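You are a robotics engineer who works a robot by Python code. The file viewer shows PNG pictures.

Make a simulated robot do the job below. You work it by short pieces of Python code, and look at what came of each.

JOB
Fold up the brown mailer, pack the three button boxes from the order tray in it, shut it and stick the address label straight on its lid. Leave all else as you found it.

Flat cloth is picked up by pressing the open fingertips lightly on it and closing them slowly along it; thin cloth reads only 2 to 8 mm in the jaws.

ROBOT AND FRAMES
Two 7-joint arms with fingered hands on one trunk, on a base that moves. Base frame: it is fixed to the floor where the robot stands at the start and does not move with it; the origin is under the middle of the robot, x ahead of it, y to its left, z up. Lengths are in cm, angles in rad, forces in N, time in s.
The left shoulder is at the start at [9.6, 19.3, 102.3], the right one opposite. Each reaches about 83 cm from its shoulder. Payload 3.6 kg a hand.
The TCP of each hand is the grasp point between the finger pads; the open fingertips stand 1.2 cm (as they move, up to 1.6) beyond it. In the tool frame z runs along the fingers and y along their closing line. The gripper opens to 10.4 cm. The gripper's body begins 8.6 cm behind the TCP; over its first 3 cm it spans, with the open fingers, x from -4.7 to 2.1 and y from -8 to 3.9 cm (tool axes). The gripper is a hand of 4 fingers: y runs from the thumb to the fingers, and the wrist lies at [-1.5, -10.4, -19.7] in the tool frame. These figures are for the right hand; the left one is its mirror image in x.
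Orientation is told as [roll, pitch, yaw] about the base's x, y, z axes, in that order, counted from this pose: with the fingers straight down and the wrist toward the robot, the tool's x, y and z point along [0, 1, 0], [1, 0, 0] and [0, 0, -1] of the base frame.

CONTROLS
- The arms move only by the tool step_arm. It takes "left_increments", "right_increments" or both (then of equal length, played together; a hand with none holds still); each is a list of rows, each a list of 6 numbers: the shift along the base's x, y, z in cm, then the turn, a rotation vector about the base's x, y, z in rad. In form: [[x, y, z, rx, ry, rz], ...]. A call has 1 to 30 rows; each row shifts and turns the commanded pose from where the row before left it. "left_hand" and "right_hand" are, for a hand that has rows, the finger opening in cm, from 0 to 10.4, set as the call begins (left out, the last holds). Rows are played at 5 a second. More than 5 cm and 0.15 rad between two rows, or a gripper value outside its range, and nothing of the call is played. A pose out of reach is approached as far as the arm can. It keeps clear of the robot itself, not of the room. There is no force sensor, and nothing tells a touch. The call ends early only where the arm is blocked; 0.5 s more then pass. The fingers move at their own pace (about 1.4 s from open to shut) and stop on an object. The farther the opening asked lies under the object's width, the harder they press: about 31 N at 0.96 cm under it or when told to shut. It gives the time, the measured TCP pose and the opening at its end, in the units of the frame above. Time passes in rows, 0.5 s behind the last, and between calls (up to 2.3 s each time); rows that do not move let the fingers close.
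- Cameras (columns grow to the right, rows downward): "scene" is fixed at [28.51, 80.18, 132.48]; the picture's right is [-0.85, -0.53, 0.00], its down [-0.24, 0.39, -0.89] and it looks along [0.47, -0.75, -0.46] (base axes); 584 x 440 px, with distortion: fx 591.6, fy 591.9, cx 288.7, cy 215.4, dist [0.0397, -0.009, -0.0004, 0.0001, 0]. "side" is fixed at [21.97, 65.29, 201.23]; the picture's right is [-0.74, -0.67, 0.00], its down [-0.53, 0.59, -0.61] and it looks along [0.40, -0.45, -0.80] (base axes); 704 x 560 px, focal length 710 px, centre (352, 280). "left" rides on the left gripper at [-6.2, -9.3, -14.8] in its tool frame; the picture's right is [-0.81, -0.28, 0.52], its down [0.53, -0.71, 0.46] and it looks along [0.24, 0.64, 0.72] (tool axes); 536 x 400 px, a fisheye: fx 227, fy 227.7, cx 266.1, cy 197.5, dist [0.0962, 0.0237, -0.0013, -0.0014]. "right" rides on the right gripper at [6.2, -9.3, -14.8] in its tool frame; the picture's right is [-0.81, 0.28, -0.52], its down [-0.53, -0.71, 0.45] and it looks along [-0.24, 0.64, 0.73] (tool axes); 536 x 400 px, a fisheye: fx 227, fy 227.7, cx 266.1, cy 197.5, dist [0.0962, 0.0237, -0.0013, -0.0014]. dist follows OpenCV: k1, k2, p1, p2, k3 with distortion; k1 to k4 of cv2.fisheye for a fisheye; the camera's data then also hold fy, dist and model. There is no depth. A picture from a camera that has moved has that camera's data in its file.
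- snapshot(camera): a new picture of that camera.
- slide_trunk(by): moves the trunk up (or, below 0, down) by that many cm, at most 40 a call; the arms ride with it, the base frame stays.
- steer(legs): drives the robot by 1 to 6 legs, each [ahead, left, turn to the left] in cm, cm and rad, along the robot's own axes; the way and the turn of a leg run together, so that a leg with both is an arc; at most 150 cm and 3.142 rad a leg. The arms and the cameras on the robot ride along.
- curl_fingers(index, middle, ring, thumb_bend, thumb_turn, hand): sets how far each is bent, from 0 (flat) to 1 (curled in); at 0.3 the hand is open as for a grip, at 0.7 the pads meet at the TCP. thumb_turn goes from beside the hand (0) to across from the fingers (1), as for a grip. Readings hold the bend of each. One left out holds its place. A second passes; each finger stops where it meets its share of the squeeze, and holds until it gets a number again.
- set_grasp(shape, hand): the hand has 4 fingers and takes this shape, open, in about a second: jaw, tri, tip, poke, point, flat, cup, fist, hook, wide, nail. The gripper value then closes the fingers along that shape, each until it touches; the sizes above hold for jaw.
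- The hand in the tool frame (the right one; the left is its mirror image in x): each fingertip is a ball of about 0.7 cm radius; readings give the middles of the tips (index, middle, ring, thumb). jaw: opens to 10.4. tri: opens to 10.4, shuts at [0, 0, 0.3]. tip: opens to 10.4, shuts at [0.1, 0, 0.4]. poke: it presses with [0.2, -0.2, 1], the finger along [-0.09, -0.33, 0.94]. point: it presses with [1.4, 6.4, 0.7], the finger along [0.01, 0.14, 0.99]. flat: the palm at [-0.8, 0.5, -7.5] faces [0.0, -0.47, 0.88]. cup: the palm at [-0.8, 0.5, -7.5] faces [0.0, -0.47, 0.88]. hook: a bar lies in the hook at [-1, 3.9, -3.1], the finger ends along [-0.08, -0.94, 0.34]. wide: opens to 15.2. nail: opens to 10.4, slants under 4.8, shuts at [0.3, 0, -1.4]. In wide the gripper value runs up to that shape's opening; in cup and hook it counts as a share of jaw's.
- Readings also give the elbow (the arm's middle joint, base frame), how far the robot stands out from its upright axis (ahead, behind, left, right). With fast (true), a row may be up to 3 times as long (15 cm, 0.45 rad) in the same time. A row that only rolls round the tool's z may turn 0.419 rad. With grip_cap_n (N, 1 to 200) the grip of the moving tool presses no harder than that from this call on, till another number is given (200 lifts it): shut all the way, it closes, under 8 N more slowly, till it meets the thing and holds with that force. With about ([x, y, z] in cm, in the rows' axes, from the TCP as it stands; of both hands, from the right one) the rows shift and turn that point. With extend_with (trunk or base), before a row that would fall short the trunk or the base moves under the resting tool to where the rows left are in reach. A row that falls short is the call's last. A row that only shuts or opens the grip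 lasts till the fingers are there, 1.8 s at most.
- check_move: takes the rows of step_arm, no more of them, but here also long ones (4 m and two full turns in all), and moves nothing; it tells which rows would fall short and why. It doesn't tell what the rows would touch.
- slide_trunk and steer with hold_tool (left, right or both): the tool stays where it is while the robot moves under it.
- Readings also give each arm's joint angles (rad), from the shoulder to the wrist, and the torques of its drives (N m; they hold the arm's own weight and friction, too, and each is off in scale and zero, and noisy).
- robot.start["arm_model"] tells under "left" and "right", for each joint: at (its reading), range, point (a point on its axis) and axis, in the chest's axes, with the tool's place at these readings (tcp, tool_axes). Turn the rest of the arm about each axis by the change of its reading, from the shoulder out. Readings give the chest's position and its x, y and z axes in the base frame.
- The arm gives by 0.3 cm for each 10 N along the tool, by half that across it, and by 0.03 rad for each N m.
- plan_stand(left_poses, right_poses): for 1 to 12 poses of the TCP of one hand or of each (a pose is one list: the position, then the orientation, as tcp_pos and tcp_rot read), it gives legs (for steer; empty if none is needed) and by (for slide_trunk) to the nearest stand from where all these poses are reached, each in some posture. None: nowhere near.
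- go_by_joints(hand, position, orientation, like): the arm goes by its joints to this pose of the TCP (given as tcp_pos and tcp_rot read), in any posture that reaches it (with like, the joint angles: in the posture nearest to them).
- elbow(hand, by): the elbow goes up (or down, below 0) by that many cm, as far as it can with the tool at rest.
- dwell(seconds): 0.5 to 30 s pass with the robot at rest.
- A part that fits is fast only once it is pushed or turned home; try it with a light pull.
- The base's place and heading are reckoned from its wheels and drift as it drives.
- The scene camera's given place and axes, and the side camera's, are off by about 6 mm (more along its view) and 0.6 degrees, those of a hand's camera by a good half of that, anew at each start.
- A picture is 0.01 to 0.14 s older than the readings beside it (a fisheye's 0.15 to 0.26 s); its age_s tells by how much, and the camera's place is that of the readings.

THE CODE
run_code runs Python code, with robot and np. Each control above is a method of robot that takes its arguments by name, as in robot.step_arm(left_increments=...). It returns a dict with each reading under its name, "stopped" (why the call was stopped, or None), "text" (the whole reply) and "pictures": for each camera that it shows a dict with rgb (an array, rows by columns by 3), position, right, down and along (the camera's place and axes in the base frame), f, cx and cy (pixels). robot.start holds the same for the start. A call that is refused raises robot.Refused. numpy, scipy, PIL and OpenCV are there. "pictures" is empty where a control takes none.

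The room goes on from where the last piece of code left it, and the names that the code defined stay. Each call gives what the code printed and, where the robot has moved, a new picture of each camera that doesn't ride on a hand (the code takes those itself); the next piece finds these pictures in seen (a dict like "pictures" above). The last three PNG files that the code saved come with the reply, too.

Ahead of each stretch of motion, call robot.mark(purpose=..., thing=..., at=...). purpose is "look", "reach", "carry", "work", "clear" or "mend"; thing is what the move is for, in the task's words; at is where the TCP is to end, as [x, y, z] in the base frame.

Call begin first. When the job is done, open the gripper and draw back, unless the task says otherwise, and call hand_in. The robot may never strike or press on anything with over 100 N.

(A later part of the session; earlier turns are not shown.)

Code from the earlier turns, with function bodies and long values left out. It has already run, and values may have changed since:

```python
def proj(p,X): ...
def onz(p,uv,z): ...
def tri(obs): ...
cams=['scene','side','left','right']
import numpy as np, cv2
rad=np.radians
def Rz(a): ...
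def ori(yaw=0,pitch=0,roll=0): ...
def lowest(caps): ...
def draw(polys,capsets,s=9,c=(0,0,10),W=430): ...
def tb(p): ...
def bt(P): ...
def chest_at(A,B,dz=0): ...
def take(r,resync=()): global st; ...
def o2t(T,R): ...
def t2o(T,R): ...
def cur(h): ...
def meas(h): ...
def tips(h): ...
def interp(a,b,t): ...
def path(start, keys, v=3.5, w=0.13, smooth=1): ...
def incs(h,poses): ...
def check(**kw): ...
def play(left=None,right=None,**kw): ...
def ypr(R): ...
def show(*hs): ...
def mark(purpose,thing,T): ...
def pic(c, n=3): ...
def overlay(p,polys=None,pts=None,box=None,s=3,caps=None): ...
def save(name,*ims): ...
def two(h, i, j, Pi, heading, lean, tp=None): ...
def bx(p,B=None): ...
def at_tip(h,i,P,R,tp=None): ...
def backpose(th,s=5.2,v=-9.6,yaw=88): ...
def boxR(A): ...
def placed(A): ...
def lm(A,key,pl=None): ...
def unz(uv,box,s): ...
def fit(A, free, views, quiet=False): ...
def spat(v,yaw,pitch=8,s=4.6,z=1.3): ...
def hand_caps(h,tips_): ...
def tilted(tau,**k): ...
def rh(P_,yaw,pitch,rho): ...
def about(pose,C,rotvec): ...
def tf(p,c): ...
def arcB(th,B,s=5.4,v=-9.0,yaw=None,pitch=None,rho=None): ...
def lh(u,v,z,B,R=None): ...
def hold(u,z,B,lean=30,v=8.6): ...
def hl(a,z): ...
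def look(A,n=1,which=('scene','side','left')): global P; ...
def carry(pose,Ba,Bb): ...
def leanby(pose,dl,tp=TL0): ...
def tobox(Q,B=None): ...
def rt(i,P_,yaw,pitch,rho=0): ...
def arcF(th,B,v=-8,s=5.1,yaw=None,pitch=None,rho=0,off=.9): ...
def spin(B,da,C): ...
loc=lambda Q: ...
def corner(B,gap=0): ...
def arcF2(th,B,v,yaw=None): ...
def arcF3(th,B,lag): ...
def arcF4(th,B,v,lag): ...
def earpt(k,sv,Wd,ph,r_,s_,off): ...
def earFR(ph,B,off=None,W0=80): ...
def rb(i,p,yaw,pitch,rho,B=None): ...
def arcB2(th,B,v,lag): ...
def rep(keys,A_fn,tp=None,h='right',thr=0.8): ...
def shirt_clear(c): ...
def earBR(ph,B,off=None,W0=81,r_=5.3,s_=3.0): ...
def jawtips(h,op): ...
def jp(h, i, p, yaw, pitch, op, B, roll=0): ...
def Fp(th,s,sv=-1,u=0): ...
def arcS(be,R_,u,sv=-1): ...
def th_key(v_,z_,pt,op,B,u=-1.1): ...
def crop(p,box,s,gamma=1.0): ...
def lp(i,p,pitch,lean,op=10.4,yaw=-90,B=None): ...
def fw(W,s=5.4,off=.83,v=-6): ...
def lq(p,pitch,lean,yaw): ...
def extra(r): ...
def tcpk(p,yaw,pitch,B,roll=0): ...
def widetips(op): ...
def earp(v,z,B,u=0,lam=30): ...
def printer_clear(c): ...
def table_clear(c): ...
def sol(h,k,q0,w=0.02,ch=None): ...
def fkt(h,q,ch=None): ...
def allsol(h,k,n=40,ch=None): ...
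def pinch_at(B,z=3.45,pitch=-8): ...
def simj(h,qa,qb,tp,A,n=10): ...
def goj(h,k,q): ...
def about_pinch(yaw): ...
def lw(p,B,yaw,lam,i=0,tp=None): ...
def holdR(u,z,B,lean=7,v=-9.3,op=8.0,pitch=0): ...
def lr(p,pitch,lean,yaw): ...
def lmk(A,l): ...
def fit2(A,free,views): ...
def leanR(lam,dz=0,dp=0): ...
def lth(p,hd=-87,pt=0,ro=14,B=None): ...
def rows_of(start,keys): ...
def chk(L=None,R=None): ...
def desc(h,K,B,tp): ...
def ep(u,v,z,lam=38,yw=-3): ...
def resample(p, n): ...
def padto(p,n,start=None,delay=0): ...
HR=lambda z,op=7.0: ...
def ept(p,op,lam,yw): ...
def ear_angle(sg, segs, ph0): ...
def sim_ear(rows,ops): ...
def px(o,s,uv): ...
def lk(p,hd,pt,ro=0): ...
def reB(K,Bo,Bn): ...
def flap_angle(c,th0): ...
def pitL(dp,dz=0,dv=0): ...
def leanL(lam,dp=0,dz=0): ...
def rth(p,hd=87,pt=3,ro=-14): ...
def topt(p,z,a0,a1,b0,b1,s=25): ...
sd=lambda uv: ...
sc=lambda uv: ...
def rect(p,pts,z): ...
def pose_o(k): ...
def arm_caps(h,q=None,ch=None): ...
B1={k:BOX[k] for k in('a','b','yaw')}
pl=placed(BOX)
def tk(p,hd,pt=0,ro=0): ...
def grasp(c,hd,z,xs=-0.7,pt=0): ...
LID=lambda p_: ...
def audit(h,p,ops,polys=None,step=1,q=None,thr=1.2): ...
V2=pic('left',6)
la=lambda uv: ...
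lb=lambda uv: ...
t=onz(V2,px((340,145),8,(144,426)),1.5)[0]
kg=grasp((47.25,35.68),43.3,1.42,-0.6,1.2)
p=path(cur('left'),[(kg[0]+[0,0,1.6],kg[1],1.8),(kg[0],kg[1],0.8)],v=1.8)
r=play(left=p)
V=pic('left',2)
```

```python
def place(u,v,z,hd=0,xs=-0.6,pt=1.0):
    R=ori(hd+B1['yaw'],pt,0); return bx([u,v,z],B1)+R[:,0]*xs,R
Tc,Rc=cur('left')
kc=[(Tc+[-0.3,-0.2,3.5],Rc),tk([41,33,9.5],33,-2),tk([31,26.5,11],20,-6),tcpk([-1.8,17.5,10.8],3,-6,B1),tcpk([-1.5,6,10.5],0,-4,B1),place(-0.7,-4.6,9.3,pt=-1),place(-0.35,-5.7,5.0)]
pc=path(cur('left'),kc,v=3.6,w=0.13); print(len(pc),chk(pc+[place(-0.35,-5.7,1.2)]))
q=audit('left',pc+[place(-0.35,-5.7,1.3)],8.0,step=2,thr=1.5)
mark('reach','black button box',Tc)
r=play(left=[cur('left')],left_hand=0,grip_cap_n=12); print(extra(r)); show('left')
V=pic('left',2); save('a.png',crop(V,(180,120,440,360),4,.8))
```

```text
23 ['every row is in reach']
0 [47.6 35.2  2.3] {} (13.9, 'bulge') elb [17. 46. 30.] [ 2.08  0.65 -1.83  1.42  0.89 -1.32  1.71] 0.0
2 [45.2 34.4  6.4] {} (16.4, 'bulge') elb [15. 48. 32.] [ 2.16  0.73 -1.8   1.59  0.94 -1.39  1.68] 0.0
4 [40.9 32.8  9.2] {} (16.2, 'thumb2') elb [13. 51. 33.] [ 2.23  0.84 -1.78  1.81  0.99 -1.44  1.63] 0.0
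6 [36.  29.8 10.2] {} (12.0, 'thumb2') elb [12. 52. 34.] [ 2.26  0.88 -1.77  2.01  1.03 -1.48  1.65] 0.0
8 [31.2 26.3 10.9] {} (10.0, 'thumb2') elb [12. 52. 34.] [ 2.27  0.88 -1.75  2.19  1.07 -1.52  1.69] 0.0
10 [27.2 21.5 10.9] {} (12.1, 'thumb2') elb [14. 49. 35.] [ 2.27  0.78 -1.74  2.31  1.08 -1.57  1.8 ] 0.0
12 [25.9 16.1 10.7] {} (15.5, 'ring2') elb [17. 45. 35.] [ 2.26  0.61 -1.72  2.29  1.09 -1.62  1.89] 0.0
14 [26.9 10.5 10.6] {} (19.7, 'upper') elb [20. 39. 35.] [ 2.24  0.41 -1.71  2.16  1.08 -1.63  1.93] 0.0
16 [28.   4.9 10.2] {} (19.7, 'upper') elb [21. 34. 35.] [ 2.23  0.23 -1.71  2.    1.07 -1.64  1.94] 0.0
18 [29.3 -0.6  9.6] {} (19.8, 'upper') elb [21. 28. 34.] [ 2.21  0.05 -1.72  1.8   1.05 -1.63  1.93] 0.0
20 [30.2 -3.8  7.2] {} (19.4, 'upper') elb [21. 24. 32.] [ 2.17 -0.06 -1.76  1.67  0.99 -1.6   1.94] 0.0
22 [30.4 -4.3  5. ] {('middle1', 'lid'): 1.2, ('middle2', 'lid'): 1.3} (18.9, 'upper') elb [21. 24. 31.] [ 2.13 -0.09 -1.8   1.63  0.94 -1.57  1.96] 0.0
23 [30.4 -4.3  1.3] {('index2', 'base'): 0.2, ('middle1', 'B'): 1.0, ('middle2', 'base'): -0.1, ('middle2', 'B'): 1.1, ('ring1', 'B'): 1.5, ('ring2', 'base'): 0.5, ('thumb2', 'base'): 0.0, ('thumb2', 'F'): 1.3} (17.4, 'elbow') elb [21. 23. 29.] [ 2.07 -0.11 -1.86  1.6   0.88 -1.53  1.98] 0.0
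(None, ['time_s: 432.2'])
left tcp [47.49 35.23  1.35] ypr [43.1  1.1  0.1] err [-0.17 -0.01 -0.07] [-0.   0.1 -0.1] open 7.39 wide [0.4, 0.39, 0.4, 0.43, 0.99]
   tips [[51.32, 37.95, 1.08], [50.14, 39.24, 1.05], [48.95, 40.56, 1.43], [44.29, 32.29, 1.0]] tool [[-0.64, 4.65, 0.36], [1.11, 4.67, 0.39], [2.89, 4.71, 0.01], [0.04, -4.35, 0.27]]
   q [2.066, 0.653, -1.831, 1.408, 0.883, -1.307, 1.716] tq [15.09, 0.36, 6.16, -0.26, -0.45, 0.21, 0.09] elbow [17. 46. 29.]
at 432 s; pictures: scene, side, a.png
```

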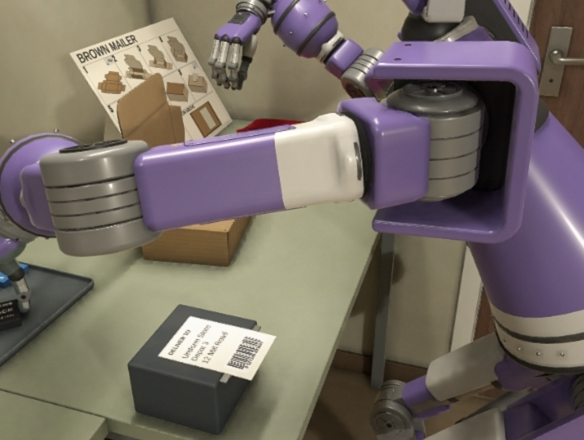

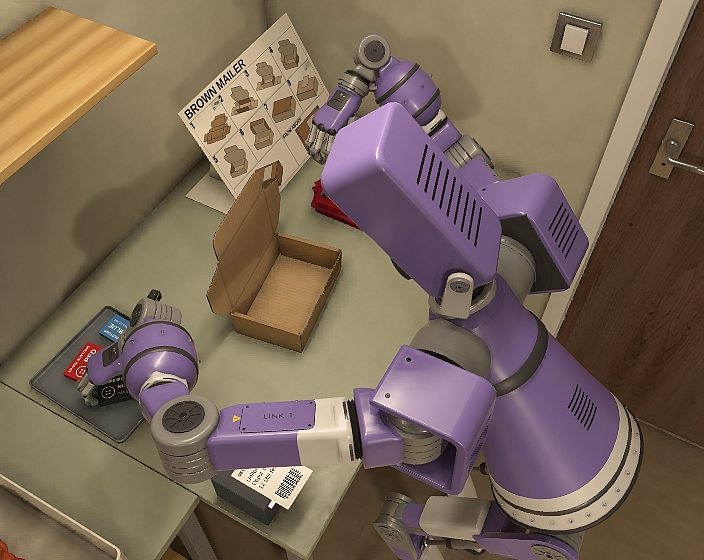

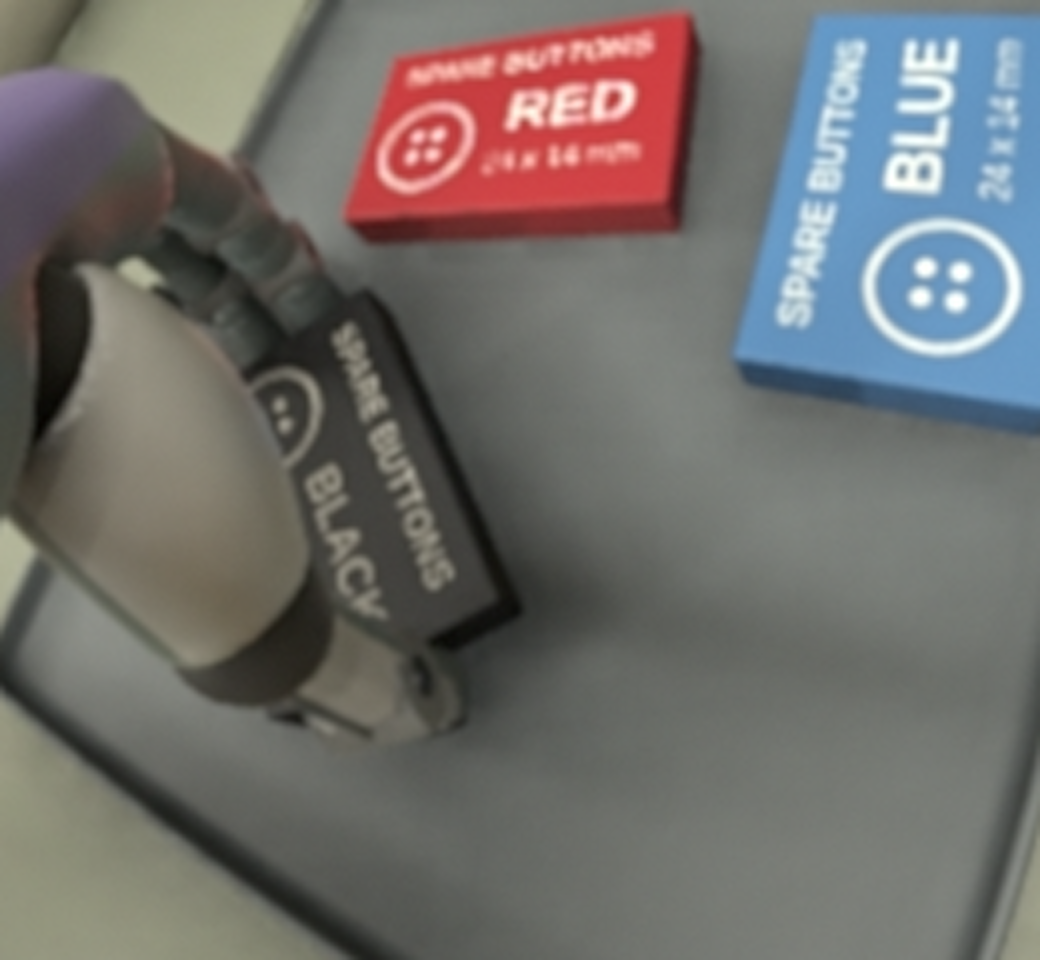

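```python
mark('carry','black button box',place(-0.35,-5.7,1.25)[0])
r=play(left=pc); print(extra(r)); show('left')
print(np.round([tobox(x) for x in tips('left')],2))
V=pic('left',3); save('a.png',overlay(V,pl,None,(100,60,500,380),2.5))
```

```text
(None, ['time_s: 437.3'])
left tcp [30.29 -4.52  5.14] ypr [8.8 0.9 0.1] err [-0.13 -0.17  0.14] [0.1 0.1 0.1] open 7.26 wide [0.4, 0.4, 0.4, 0.45, 0.99]
   tips [[34.92, -4.44, 4.8], [34.74, -2.71, 4.83], [34.53, -1.1, 5.24], [26.04, -5.22, 4.74]] tool [[-0.63, 4.59, 0.41], [1.11, 4.67, 0.39], [2.73, 4.72, -0.02], [-0.04, -4.31, 0.33]]
   q [2.033, -0.075, -1.696, 1.632, 0.843, -1.669, 1.881] tq [13.25, 0.19, 6.63, 0.86, -0.59, 0.11, 0.02] elbow [21. 24. 28.]
[[ 4.1  -7.08  4.8 ]
 [ 4.17 -5.34  4.83]
 [ 4.21 -3.72  5.24]
 [-4.81 -6.5   4.74]]
at 437 s; pictures: scene, side, a.png
```

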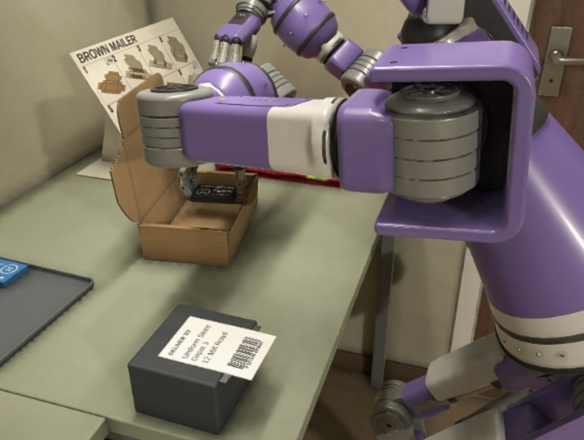

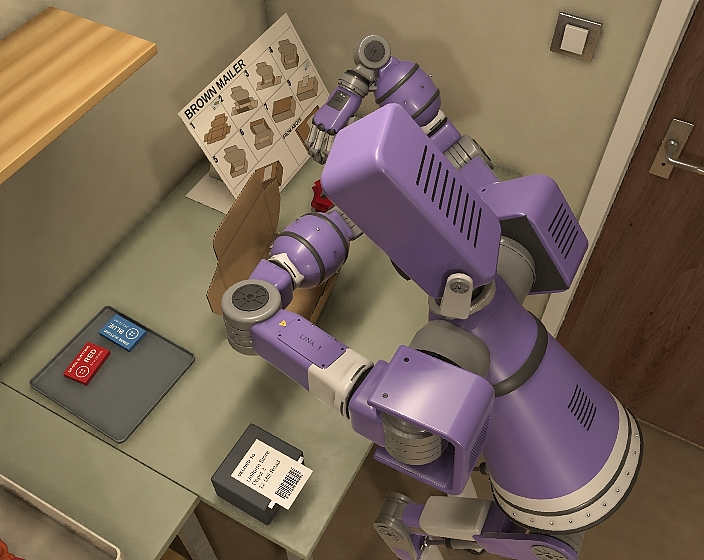

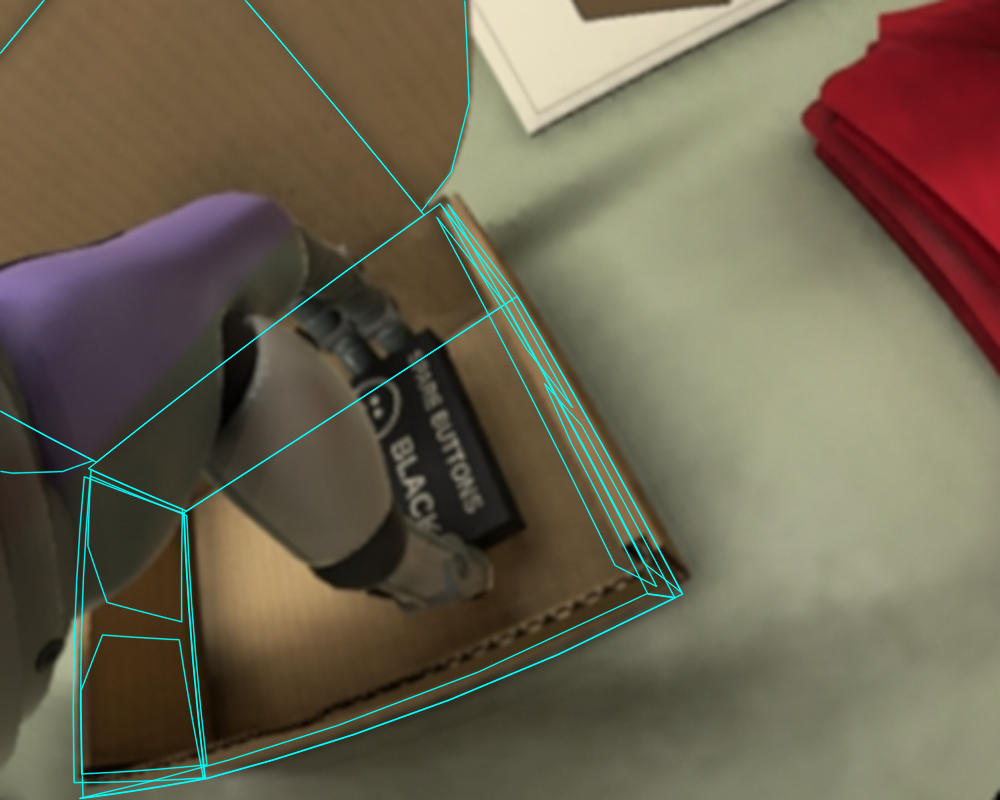

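```python
show('left','right')
import inspect
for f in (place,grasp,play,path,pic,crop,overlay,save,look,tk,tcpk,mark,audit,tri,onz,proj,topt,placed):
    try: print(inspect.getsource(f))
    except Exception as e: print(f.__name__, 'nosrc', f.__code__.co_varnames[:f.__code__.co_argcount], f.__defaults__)
```

```text
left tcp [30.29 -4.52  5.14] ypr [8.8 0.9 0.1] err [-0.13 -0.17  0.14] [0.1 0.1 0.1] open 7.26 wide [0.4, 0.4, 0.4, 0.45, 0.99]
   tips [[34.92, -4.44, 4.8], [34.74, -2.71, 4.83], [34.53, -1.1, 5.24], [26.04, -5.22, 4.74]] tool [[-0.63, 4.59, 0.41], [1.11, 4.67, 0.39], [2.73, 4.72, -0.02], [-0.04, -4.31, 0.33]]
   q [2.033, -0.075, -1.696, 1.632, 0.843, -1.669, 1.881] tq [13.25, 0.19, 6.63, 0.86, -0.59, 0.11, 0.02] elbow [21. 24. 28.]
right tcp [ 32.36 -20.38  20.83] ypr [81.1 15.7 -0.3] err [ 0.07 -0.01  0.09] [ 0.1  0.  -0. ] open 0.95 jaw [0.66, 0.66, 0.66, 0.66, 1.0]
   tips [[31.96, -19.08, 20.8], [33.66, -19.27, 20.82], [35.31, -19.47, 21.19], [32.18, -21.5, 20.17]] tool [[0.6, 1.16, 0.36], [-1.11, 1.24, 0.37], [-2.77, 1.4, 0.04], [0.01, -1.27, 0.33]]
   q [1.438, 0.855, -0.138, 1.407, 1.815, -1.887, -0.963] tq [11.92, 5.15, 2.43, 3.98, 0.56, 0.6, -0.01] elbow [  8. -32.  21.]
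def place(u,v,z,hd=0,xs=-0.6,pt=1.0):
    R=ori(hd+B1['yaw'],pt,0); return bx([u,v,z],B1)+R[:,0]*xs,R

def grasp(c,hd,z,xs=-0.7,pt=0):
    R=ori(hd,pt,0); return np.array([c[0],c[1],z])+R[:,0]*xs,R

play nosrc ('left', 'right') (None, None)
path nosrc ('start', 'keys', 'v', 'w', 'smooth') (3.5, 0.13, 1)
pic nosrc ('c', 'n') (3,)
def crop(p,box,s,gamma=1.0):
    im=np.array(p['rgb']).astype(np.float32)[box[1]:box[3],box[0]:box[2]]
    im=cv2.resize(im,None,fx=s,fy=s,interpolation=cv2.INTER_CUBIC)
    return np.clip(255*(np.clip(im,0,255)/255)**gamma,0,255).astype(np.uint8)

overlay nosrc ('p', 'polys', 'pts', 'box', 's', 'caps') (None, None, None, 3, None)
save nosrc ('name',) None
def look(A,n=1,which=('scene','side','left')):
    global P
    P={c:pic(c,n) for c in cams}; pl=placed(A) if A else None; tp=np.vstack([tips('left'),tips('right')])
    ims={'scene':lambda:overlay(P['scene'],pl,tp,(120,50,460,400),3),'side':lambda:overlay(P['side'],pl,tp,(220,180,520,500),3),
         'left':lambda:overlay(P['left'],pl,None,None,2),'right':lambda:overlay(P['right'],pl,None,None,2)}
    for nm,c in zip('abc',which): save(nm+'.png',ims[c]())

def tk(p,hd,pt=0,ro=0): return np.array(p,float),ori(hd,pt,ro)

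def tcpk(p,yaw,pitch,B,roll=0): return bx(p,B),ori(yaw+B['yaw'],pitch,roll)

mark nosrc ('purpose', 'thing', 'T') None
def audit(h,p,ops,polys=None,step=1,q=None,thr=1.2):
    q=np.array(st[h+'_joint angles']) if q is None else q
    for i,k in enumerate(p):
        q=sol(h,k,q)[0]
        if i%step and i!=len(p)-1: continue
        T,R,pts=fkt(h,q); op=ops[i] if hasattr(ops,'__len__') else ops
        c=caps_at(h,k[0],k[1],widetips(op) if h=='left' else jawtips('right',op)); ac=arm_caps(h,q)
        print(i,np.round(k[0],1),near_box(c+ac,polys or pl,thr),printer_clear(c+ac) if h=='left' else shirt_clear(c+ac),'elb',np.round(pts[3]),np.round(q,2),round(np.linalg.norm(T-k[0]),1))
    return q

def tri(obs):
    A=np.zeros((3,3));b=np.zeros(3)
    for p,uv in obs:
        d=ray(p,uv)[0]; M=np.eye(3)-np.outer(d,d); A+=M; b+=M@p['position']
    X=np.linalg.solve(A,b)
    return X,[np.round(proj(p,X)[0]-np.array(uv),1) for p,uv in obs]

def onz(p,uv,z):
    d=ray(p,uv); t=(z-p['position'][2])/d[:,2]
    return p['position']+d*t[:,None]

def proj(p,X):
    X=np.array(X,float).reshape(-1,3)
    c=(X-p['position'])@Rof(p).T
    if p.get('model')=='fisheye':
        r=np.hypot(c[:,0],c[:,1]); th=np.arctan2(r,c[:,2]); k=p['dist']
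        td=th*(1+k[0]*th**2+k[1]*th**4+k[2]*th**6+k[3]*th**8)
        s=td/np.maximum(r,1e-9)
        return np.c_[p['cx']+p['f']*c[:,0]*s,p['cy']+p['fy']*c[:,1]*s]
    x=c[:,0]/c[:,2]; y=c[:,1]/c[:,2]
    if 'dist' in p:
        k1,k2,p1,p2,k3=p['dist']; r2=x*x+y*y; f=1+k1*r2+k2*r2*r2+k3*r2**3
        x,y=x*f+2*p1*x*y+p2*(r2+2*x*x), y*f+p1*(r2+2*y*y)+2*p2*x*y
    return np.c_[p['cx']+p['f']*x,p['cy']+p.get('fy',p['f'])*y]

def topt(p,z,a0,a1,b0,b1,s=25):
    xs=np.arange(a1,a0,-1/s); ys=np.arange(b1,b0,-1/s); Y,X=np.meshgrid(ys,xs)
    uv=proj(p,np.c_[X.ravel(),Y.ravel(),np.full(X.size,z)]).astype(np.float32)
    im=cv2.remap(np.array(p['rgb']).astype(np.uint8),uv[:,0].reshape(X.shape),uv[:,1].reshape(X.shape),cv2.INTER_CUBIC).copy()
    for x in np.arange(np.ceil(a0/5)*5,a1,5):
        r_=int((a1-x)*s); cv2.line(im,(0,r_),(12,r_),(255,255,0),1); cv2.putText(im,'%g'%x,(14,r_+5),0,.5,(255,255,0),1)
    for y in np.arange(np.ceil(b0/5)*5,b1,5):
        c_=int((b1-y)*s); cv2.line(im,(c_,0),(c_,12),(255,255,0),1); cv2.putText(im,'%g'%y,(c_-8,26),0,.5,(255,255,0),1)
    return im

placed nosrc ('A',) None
at 437 s; pictures: none, as the robot has not moved
```

```python
P={c:pic(c,3) for c in cams}
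def boxpoly(c,hd,L=7.8,W=5.2,H=1.1,R=None):
    R=Rz(rad(hd)) if R is None else R
    R=R.as_matrix() if hasattr(R,'as_matrix') else R
    top=np.array([[1,1],[1,-1],[-1,-1],[-1,1]])*np.array([L/2,W/2])
    return [np.array(c)+np.c_[top,np.full(4,z)]@R.T for z in (H/2,-H/2)]
print(type(pl), list(pl.keys()) if hasattr(pl,'keys') else len(pl))
print(proj(P['scene'],[30.3,-4.5,5]),proj(P['side'],[30.3,-4.5,5]),proj(P['left'],[30.3,-4.5,5]))
save('a.png',crop(P['scene'],(200,130,400,330),5,0.7))
save('b.png',crop(P['side'],(280,220,480,420),5,0.7))
save('c.png',crop(P['left'],(0,0,536,400),2,0.7))
```

```text
<class 'dict'> ['base', 'F', 'eFL', 'eFR', 'B', 'eBL', 'eBR', 'lid', 'dL', 'dR', 'tuck', 'oL', 'iL', 'oR', 'iR']
[[216.45351249 190.2570287 ]] [[302.67885725 263.24664583]] [[269.40598815 240.22874692]]
at 437 s; pictures: a.png, b.png, c.png
```

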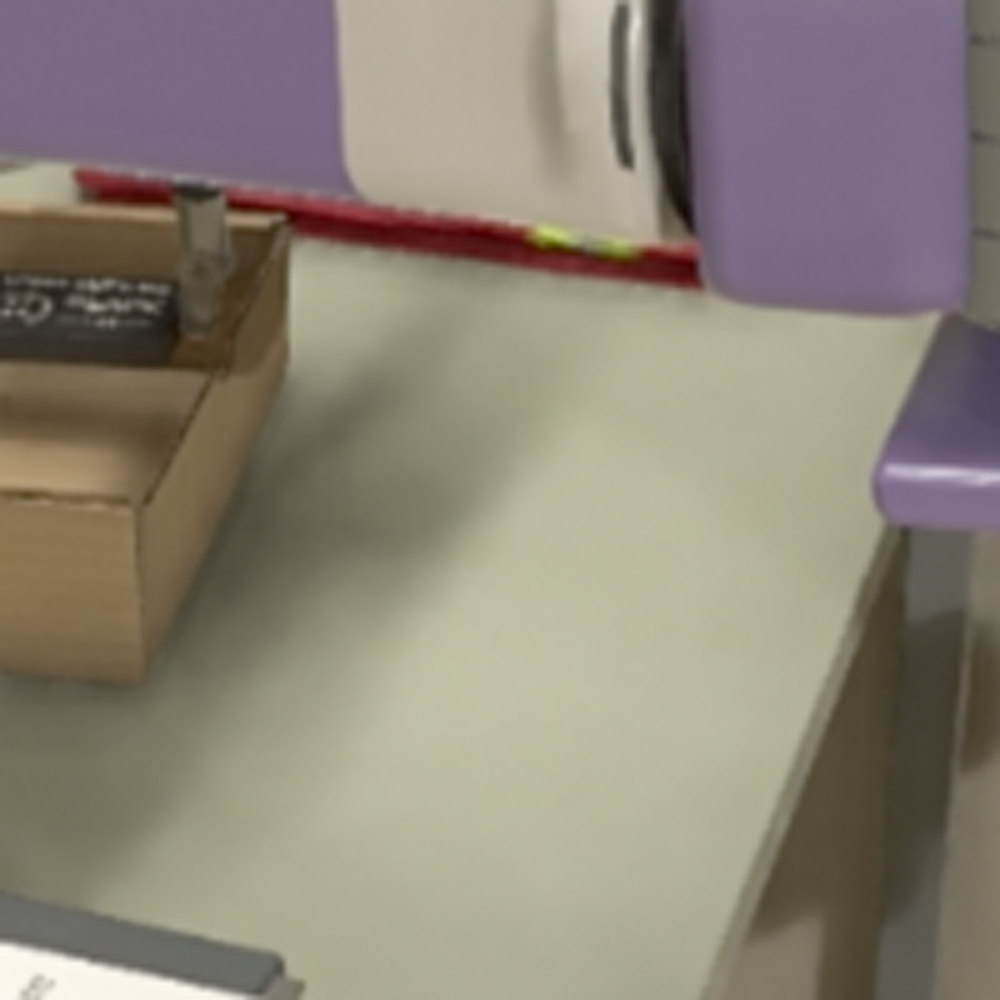

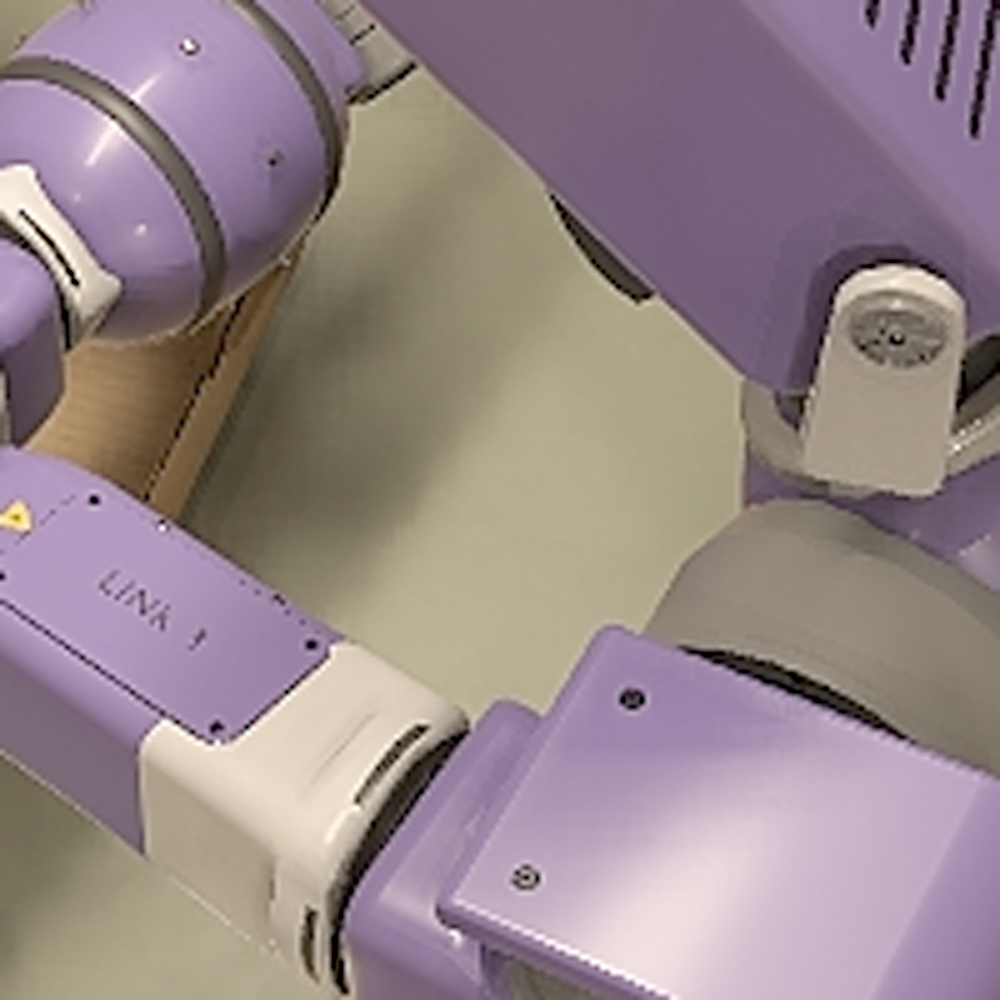

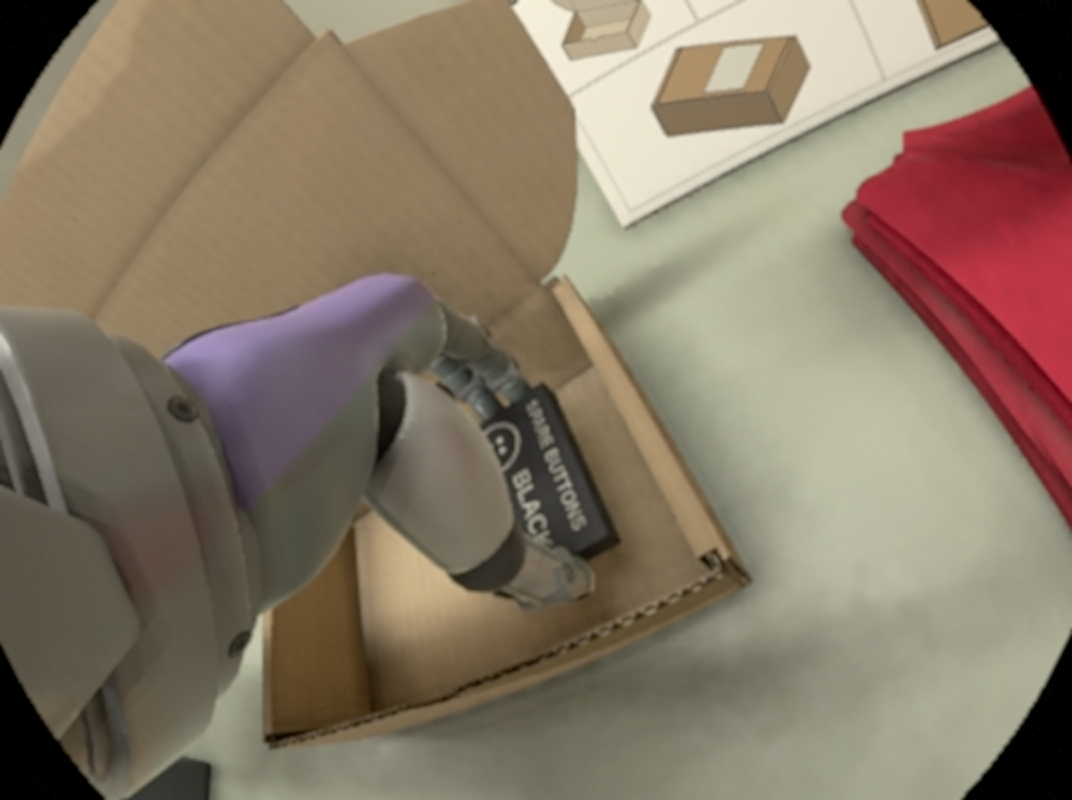

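```python
c0=bx([-0.35,-5.7,4.6],B1)
bp=boxpoly(c0,B1['yaw'])
save('a.png',overlay(P['scene'],{'t':bp[0],'b':bp[1]},tips('left'),(150,140,290,240),8))
save('b.png',overlay(P['left'],{'t':bp[0],'b':bp[1]},tips('left'),(200,160,380,320),6))
save('c.png',crop(P['scene'],(150,140,290,240),8,0.6))
```

```text
at 437 s; pictures: a.png, b.png, c.png
```

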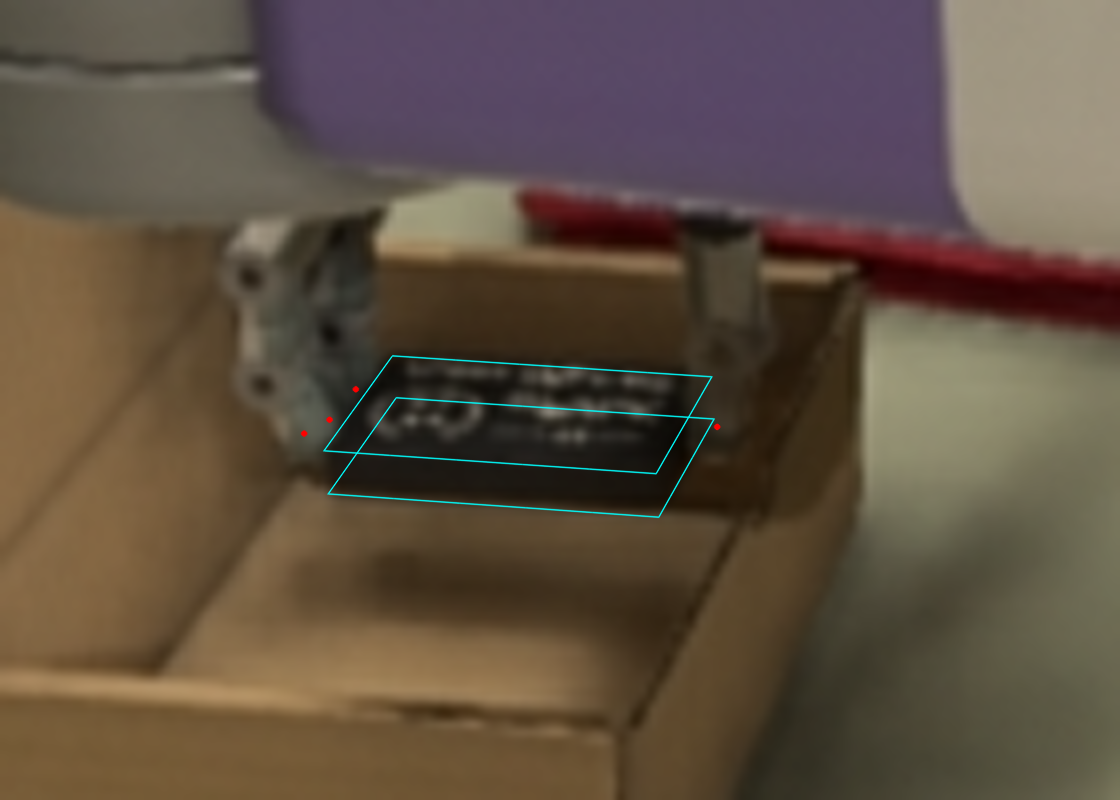

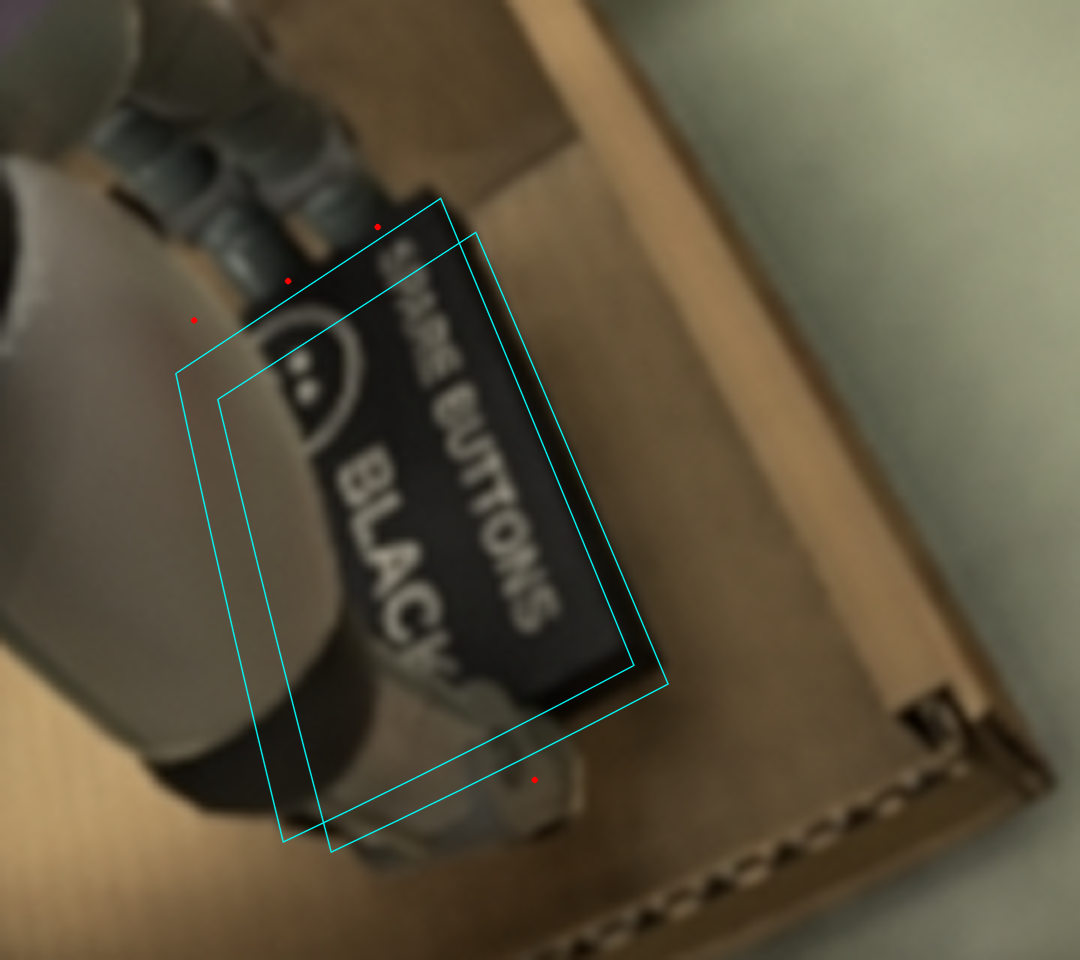

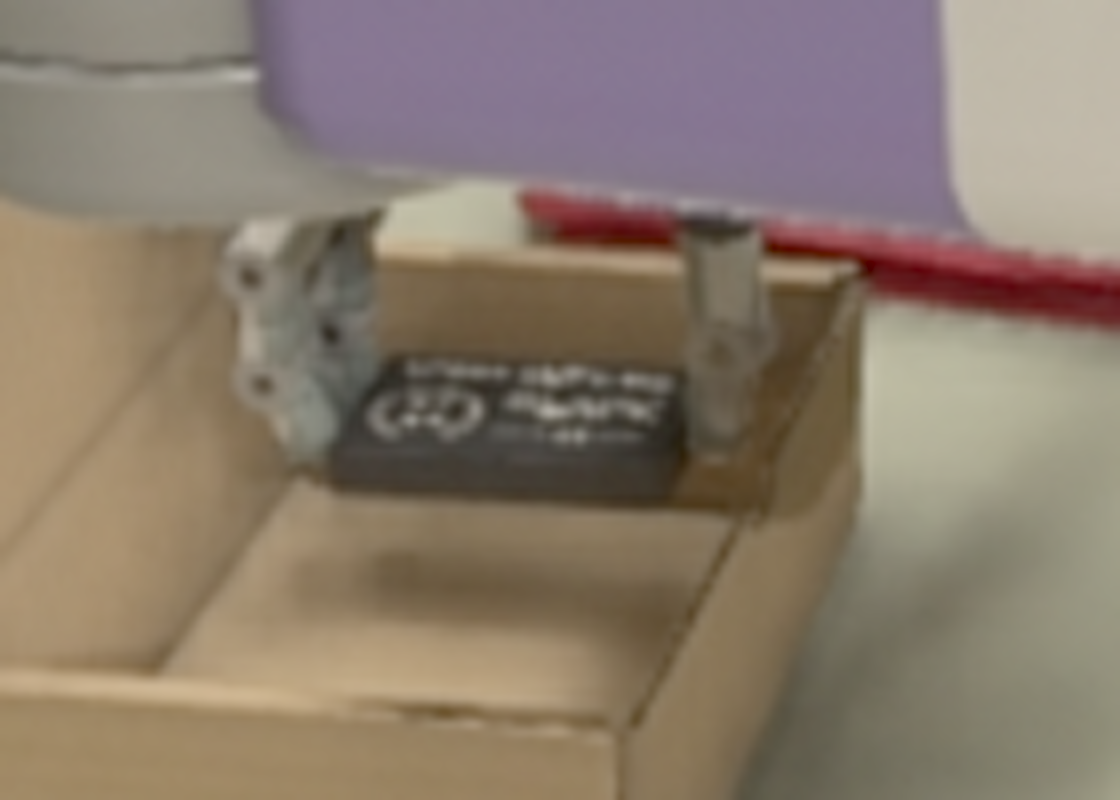

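```python
k=place(-0.35,-5.7,1.15)
mark('carry','black button box',k[0])
p=path(cur('left'),[place(-0.35,-5.7,2.0)+(1.5,),k+(0.5,)])
print(len(p))
r=play(left=p)
show('left')
P={c:pic(c,2) for c in ('scene','left')}
save('a.png',crop(P['left'],(0,0,536,400),2,0.7))
```

```text
6
left tcp [30.28 -4.4   1.3 ] ypr [8.8 1.  0.1] err [-0.13 -0.05  0.15] [ 0.1 -0.   0.1] open 7.28 wide [0.4, 0.4, 0.41, 0.45, 0.99]
   tips [[34.92, -4.32, 0.97], [34.61, -2.64, 0.96], [34.42, -0.88, 1.37], [26.04, -5.1, 0.89]] tool [[-0.63, 4.59, 0.41], [1.07, 4.54, 0.43], [2.84, 4.63, 0.02], [-0.04, -4.31, 0.33]]
   q [1.859, -0.07, -1.651, 1.595, 0.665, -1.695, 1.817] tq [11.57, -0.88, 5.95, 0.95, -0.56, 0.21, 0.03] elbow [20. 24. 23.]
at 439 s; pictures: scene, side, a.png
```

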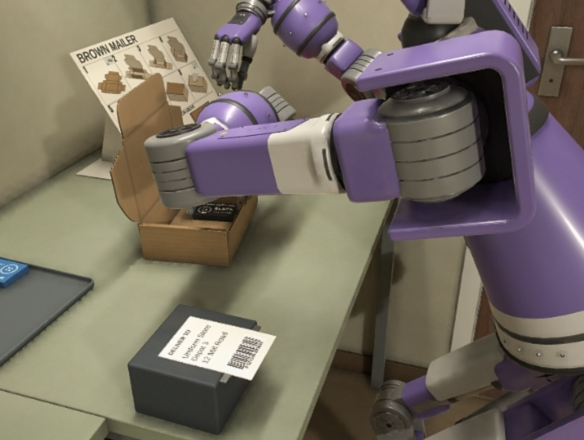

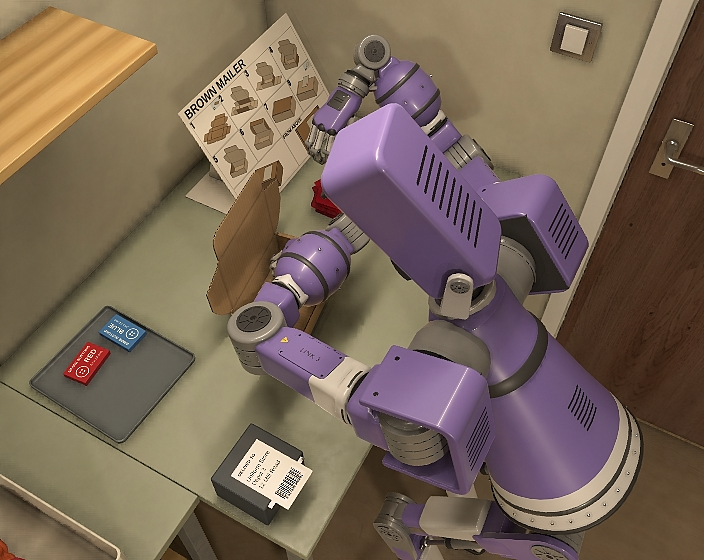

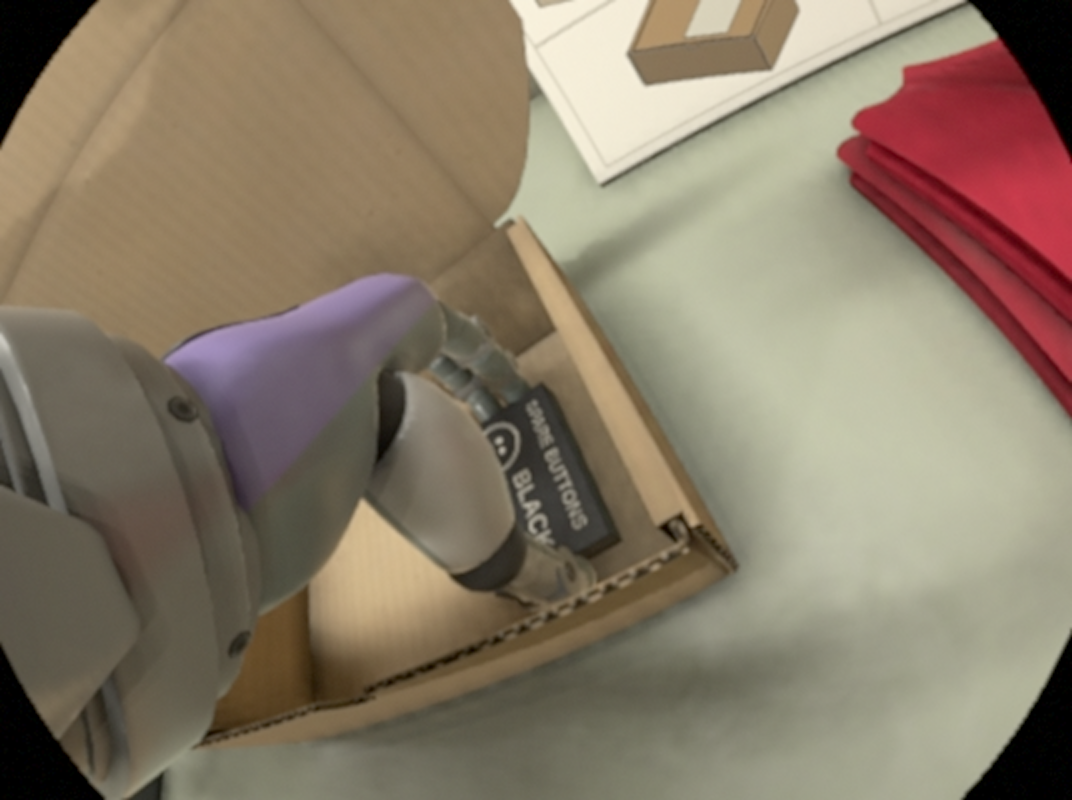

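```python
RED=(56.5,34.6); BLUE=(55.05,25.64)
keys=[place(-0.35,-5.7,4.0)+(2.5,),place(-0.7,-5.2,9.3,pt=0),tcpk([-1.5,0,10.5],0,-3,B1),tcpk([-1.5,6,10.6],0,-4,B1),tcpk([-1.8,17.5,10.8],3,-6,B1),tk([31,26.5,11],14,-6),tk([42,33,10],12,-2),grasp(RED,6,7.0,-0.6,1.2)]
p=path(cur('left'),keys,v=4.0)
print(len(p))
q=audit('left',p,8.6,step=1)
g=grasp(RED,6,1.42,-0.6,1.2)
p2=path(p[-1],[g]); q=audit('left',p2,8.0,q=q)
keys3=[grasp(RED,6,6.0,-0.6,1.2),tk([43,33,10],0,-2),tk([31,26.5,11],-20,-6),tcpk([-2.5,17.5,11.2],-50,-6,B1),tcpk([-1.5,9,10.8],-80,-4,B1),place(-0.35,5.6,9.0,-90),place(-0.35,5.6,1.2,-90)]
p3=path(g,keys3,v=4.0); print(len(p3)); q=audit('left',p3,5.0,q=q)
```

```text
24
0 [30.4 -4.3  1.5] {('index2', 'base'): 0.4, ('middle1', 'B'): 0.9, ('middle2', 'base'): 0.1, ('middle2', 'B'): 1.0, ('ring2', 'base'): 0.7, ('thumb2', 'base'): 0.2, ('thumb2', 'F'): 1.0} (11.6, 'elbow') elb [20. 24. 23.] [ 1.86 -0.06 -1.65  1.6   0.67 -1.7   1.82] 0.0
1 [30.4 -4.3  2.6] {('middle1', 'B'): 0.9, ('middle1', 'lid'): 1.0, ('middle2', 'base'): 1.2, ('middle2', 'B'): 1.0, ('middle2', 'lid'): 1.1, ('thumb2', 'F'): 1.1} (12.0, 'elbow') elb [20. 24. 24.] [ 1.88 -0.06 -1.63  1.61  0.68 -1.71  1.81] 0.0
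2 [30.4 -4.3  4.3] {('middle1', 'lid'): 1.1, ('middle2', 'lid'): 1.2} (12.8, 'elbow') elb [20. 24. 25.] [ 1.9  -0.06 -1.6   1.63  0.71 -1.74  1.8 ] 0.0
3 [30.2 -4.1  6.6] {} (13.7, 'elbow') elb [21. 25. 26.] [ 1.94 -0.05 -1.56  1.66  0.75 -1.78  1.79] 0.0
4 [29.8 -3.3  8.8] {} (14.4, 'elbow') elb [21. 25. 27.] [ 1.97 -0.03 -1.52  1.71  0.8  -1.82  1.78] 0.0
5 [29.2 -1.1  9.9] {} (14.1, 'elbow') elb [21. 28. 27.] [ 1.98  0.04 -1.48  1.79  0.84 -1.85  1.78] 0.0
6 [28.4  1.7 10.4] {} (13.6, 'elbow') elb [21. 30. 27.] [ 1.97  0.13 -1.46  1.9   0.87 -1.87  1.78] 0.0
7 [27.9  4.7 10.6] {} (13.4, 'elbow') elb [21. 33. 27.] [ 1.97  0.22 -1.44  2.    0.89 -1.88  1.78] 0.0
8 [27.3  7.8 10.6] {} (13.3, 'elbow') elb [20. 36. 27.] [ 1.96  0.32 -1.43  2.09  0.91 -1.88  1.77] 0.0
9 [26.7 11.4 10.7] {} (13.2, 'elbow') elb [19. 40. 27.] [ 1.95  0.44 -1.41  2.18  0.93 -1.88  1.77] 0.0
10 [26.  15.2 10.7] {} (13.3, 'elbow') elb [18. 44. 27.] [ 1.94  0.57 -1.39  2.27  0.95 -1.87  1.75] 0.0
11 [26.  18.6 10.8] {} (13.8, 'elbow') elb [16. 47. 27.] [ 1.93  0.69 -1.37  2.32  0.97 -1.83  1.7 ] 0.0
12 [27.2 21.5 10.9] {} (12.0, 'thumb2') elb [14. 49. 27.] [ 1.93  0.79 -1.36  2.31  0.98 -1.78  1.63] 0.0
13 [29.1 24.  10.9] {} (10.3, 'thumb2') elb [13. 51. 28.] [ 1.93  0.86 -1.35  2.26  0.98 -1.72  1.54] 0.0
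14 [31.2 26.3 10.9] {} (9.5, 'thumb2') elb [12. 52. 28.] [ 1.93  0.91 -1.34  2.2   0.97 -1.65  1.45] 0.0
15 [33.8 28.1 10.8] {} (10.0, 'thumb2') elb [11. 53. 28.] [ 1.93  0.93 -1.34  2.11  0.96 -1.58  1.36] 0.0
16 [36.5 29.8 10.5] {} (11.6, 'thumb2') elb [11. 53. 28.] [ 1.92  0.94 -1.34  2.01  0.94 -1.51  1.27] 0.0
17 [39.2 31.4 10.2] {} (13.8, 'thumb2') elb [11. 53. 28.] [ 1.92  0.93 -1.35  1.91  0.93 -1.44  1.19] 0.0
18 [42.2 32.7  9.9] {} (15.4, 'upper') elb [12. 52. 28.] [ 1.92  0.91 -1.35  1.79  0.92 -1.37  1.1 ] 0.0
19 [45.6 33.3  9.2] {} (15.0, 'upper') elb [13. 51. 27.] [ 1.92  0.85 -1.35  1.63  0.92 -1.29  1.01] 0.0
20 [49.3 33.5  8.5] {} (14.2, 'elbow') elb [14. 49. 27.] [ 1.92  0.77 -1.36  1.45  0.93 -1.2   0.9 ] 0.0
21 [52.9 33.8  7.8] {} (13.5, 'elbow') elb [16. 46. 27.] [ 1.93  0.67 -1.35  1.24  0.95 -1.11  0.78] 0.0
22 [55.7 33.9  7.2] {} (13.2, 'elbow') elb [18. 44. 27.] [ 1.93  0.58 -1.35  1.05  0.99 -1.04  0.66] 0.0
23 [56.6 34.   7. ] {} (13.2, 'elbow') elb [18. 43. 27.] [ 1.93  0.55 -1.34  0.97  1.   -1.01  0.62] 0.0
0 [56.6 34.   6.3] {} (12.9, 'elbow') elb [18. 43. 26.] [ 1.92  0.55 -1.35  0.97  1.   -1.    0.62] 0.0
1 [56.6 34.   4.2] {} (11.9, 'elbow') elb [18. 43. 26.] [ 1.89  0.54 -1.35  0.95  0.98 -0.96  0.63] 0.0
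2 [56.6 34.   2.1] {} (11.0, 'elbow') elb [18. 42. 25.] [ 1.86  0.52 -1.36  0.92  0.97 -0.92  0.63] 0.0
3 [56.6 34.   1.4] {} (10.7, 'elbow') elb [18. 42. 24.] [ 1.85  0.52 -1.36  0.9   0.97 -0.9   0.63] 0.0
24
0 [56.6 34.   2. ] {} (10.9, 'elbow') elb [18. 42. 25.] [ 1.86  0.52 -1.36  0.91  0.97 -0.91  0.63] 0.0
1 [56.6 34.   3.7] {} (11.7, 'elbow') elb [18. 43. 25.] [ 1.88  0.53 -1.36  0.94  0.98 -0.95  0.63] 0.0
2 [55.7 33.9  5.7] {} (12.5, 'elbow') elb [18. 44. 26.] [ 1.91  0.58 -1.35  1.03  0.98 -1.    0.65] 0.0
3 [53.2 33.8  7. ] {} (13.1, 'elbow') elb [16. 46. 27.] [ 1.91  0.67 -1.35  1.21  0.98 -1.07  0.71] 0.0
4 [49.8 33.5  8. ] {} (13.9, 'elbow') elb [14. 49. 27.] [ 1.91  0.77 -1.35  1.41  0.98 -1.13  0.76] 0.0
5 [46.4 33.3  9. ] {} (14.9, 'upper') elb [13. 51. 27.] [ 1.91  0.86 -1.34  1.58  1.   -1.18  0.81] 0.0
6 [43.1 32.7  9.8] {} (15.5, 'upper') elb [11. 53. 28.] [ 1.92  0.93 -1.34  1.73  1.02 -1.23  0.83] 0.0
7 [40.  31.4 10.2] {} (16.0, 'upper') elb [10. 54. 28.] [ 1.92  0.98 -1.33  1.85  1.05 -1.25  0.83] 0.0
8 [37.  29.8 10.5] {} (13.3, 'thumb2') elb [ 9. 54. 28.] [ 1.92  1.01 -1.33  1.96  1.08 -1.26  0.81] 0.0
9 [34.  28.1 10.8] {} (10.9, 'thumb2') elb [ 9. 55. 28.] [ 1.92  1.03 -1.33  2.07  1.12 -1.28  0.8 ] 0.0
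10 [31.2 26.3 11. ] {} (9.3, 'thumb2') elb [ 8. 55. 29.] [ 1.92  1.04 -1.33  2.16  1.15 -1.28  0.78] 0.0
11 [28.9 23.9 11.1] {} (9.0, 'thumb2') elb [ 9. 55. 28.] [ 1.93  1.03 -1.33  2.22  1.17 -1.28  0.75] 0.0
12 [26.8 21.4 11.1] {} (9.8, 'thumb2') elb [10. 54. 28.] [ 1.93  0.99 -1.33  2.28  1.19 -1.28  0.71] 0.0
13 [25.3 19.1 11.2] {} (11.3, 'thumb2') elb [11. 53. 28.] [ 1.93  0.94 -1.34  2.3   1.21 -1.26  0.66] 0.0
14 [25.1 17.2 11.1] {} (12.8, 'thumb2') elb [12. 52. 28.] [ 1.93  0.89 -1.34  2.27  1.24 -1.24  0.57] 0.0
15 [25.6 15.5 11. ] {} (14.3, 'thumb2') elb [13. 51. 28.] [ 1.93  0.84 -1.35  2.22  1.28 -1.21  0.46] 0.0
16 [26.  13.9 11. ] {} (14.6, 'elbow') elb [14. 49. 27.] [ 1.93  0.79 -1.35  2.16  1.32 -1.18  0.35] 0.0
17 [26.5 12.2 10.9] {} (14.1, 'elbow') elb [15. 48. 27.] [ 1.93  0.74 -1.35  2.1   1.37 -1.17  0.23] 0.0
18 [27.  10.6 10.6] {} (13.4, 'elbow') elb [16. 47. 27.] [ 1.92  0.69 -1.35  2.04  1.41 -1.14  0.1 ] 0.0
19 [27.5  9.   9.9] {} (12.5, 'elbow') elb [16. 46. 26.] [ 1.89  0.65 -1.35  1.98  1.45 -1.1  -0.02] 0.0
20 [27.9  7.7  8.2] {('thumb2', 'iL'): 1.0} (11.2, 'elbow') elb [17. 45. 25.] [ 1.85  0.62 -1.35  1.93  1.46 -1.05 -0.13] 0.0
21 [28.   7.3  5.1] {('thumb2', 'iL'): 1.0} (9.5, 'elbow') elb [16. 45. 23.] [ 1.79  0.61 -1.38  1.9   1.43 -1.   -0.19] 0.0
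22 [28.   7.3  2.2] {('index2', 'base'): 1.0, ('middle2', 'base'): 0.7, ('thumb1', 'iL'): 1.0, ('thumb2', 'base'): 0.9, ('thumb2', 'iL'): 1.0} (8.1, 'elbow') elb [16. 45. 22.] [ 1.74  0.6  -1.41  1.87  1.39 -0.95 -0.22] 0.0
23 [28.   7.3  1.2] {('index2', 'base'): -0.0, ('middle2', 'base'): -0.3, ('ring2', 'base'): 0.3, ('thumb1', 'oL'): 1.2, ('thumb1', 'iL'): 0.6, ('thumb2', 'base'): -0.1, ('thumb2', 'iL'): 1.0} (7.7, 'elbow') elb [16. 45. 21.] [ 1.73  0.6  -1.42  1.86  1.37 -0.94 -0.23] 0.0
at 439 s; pictures: none, as the robot has not moved
```

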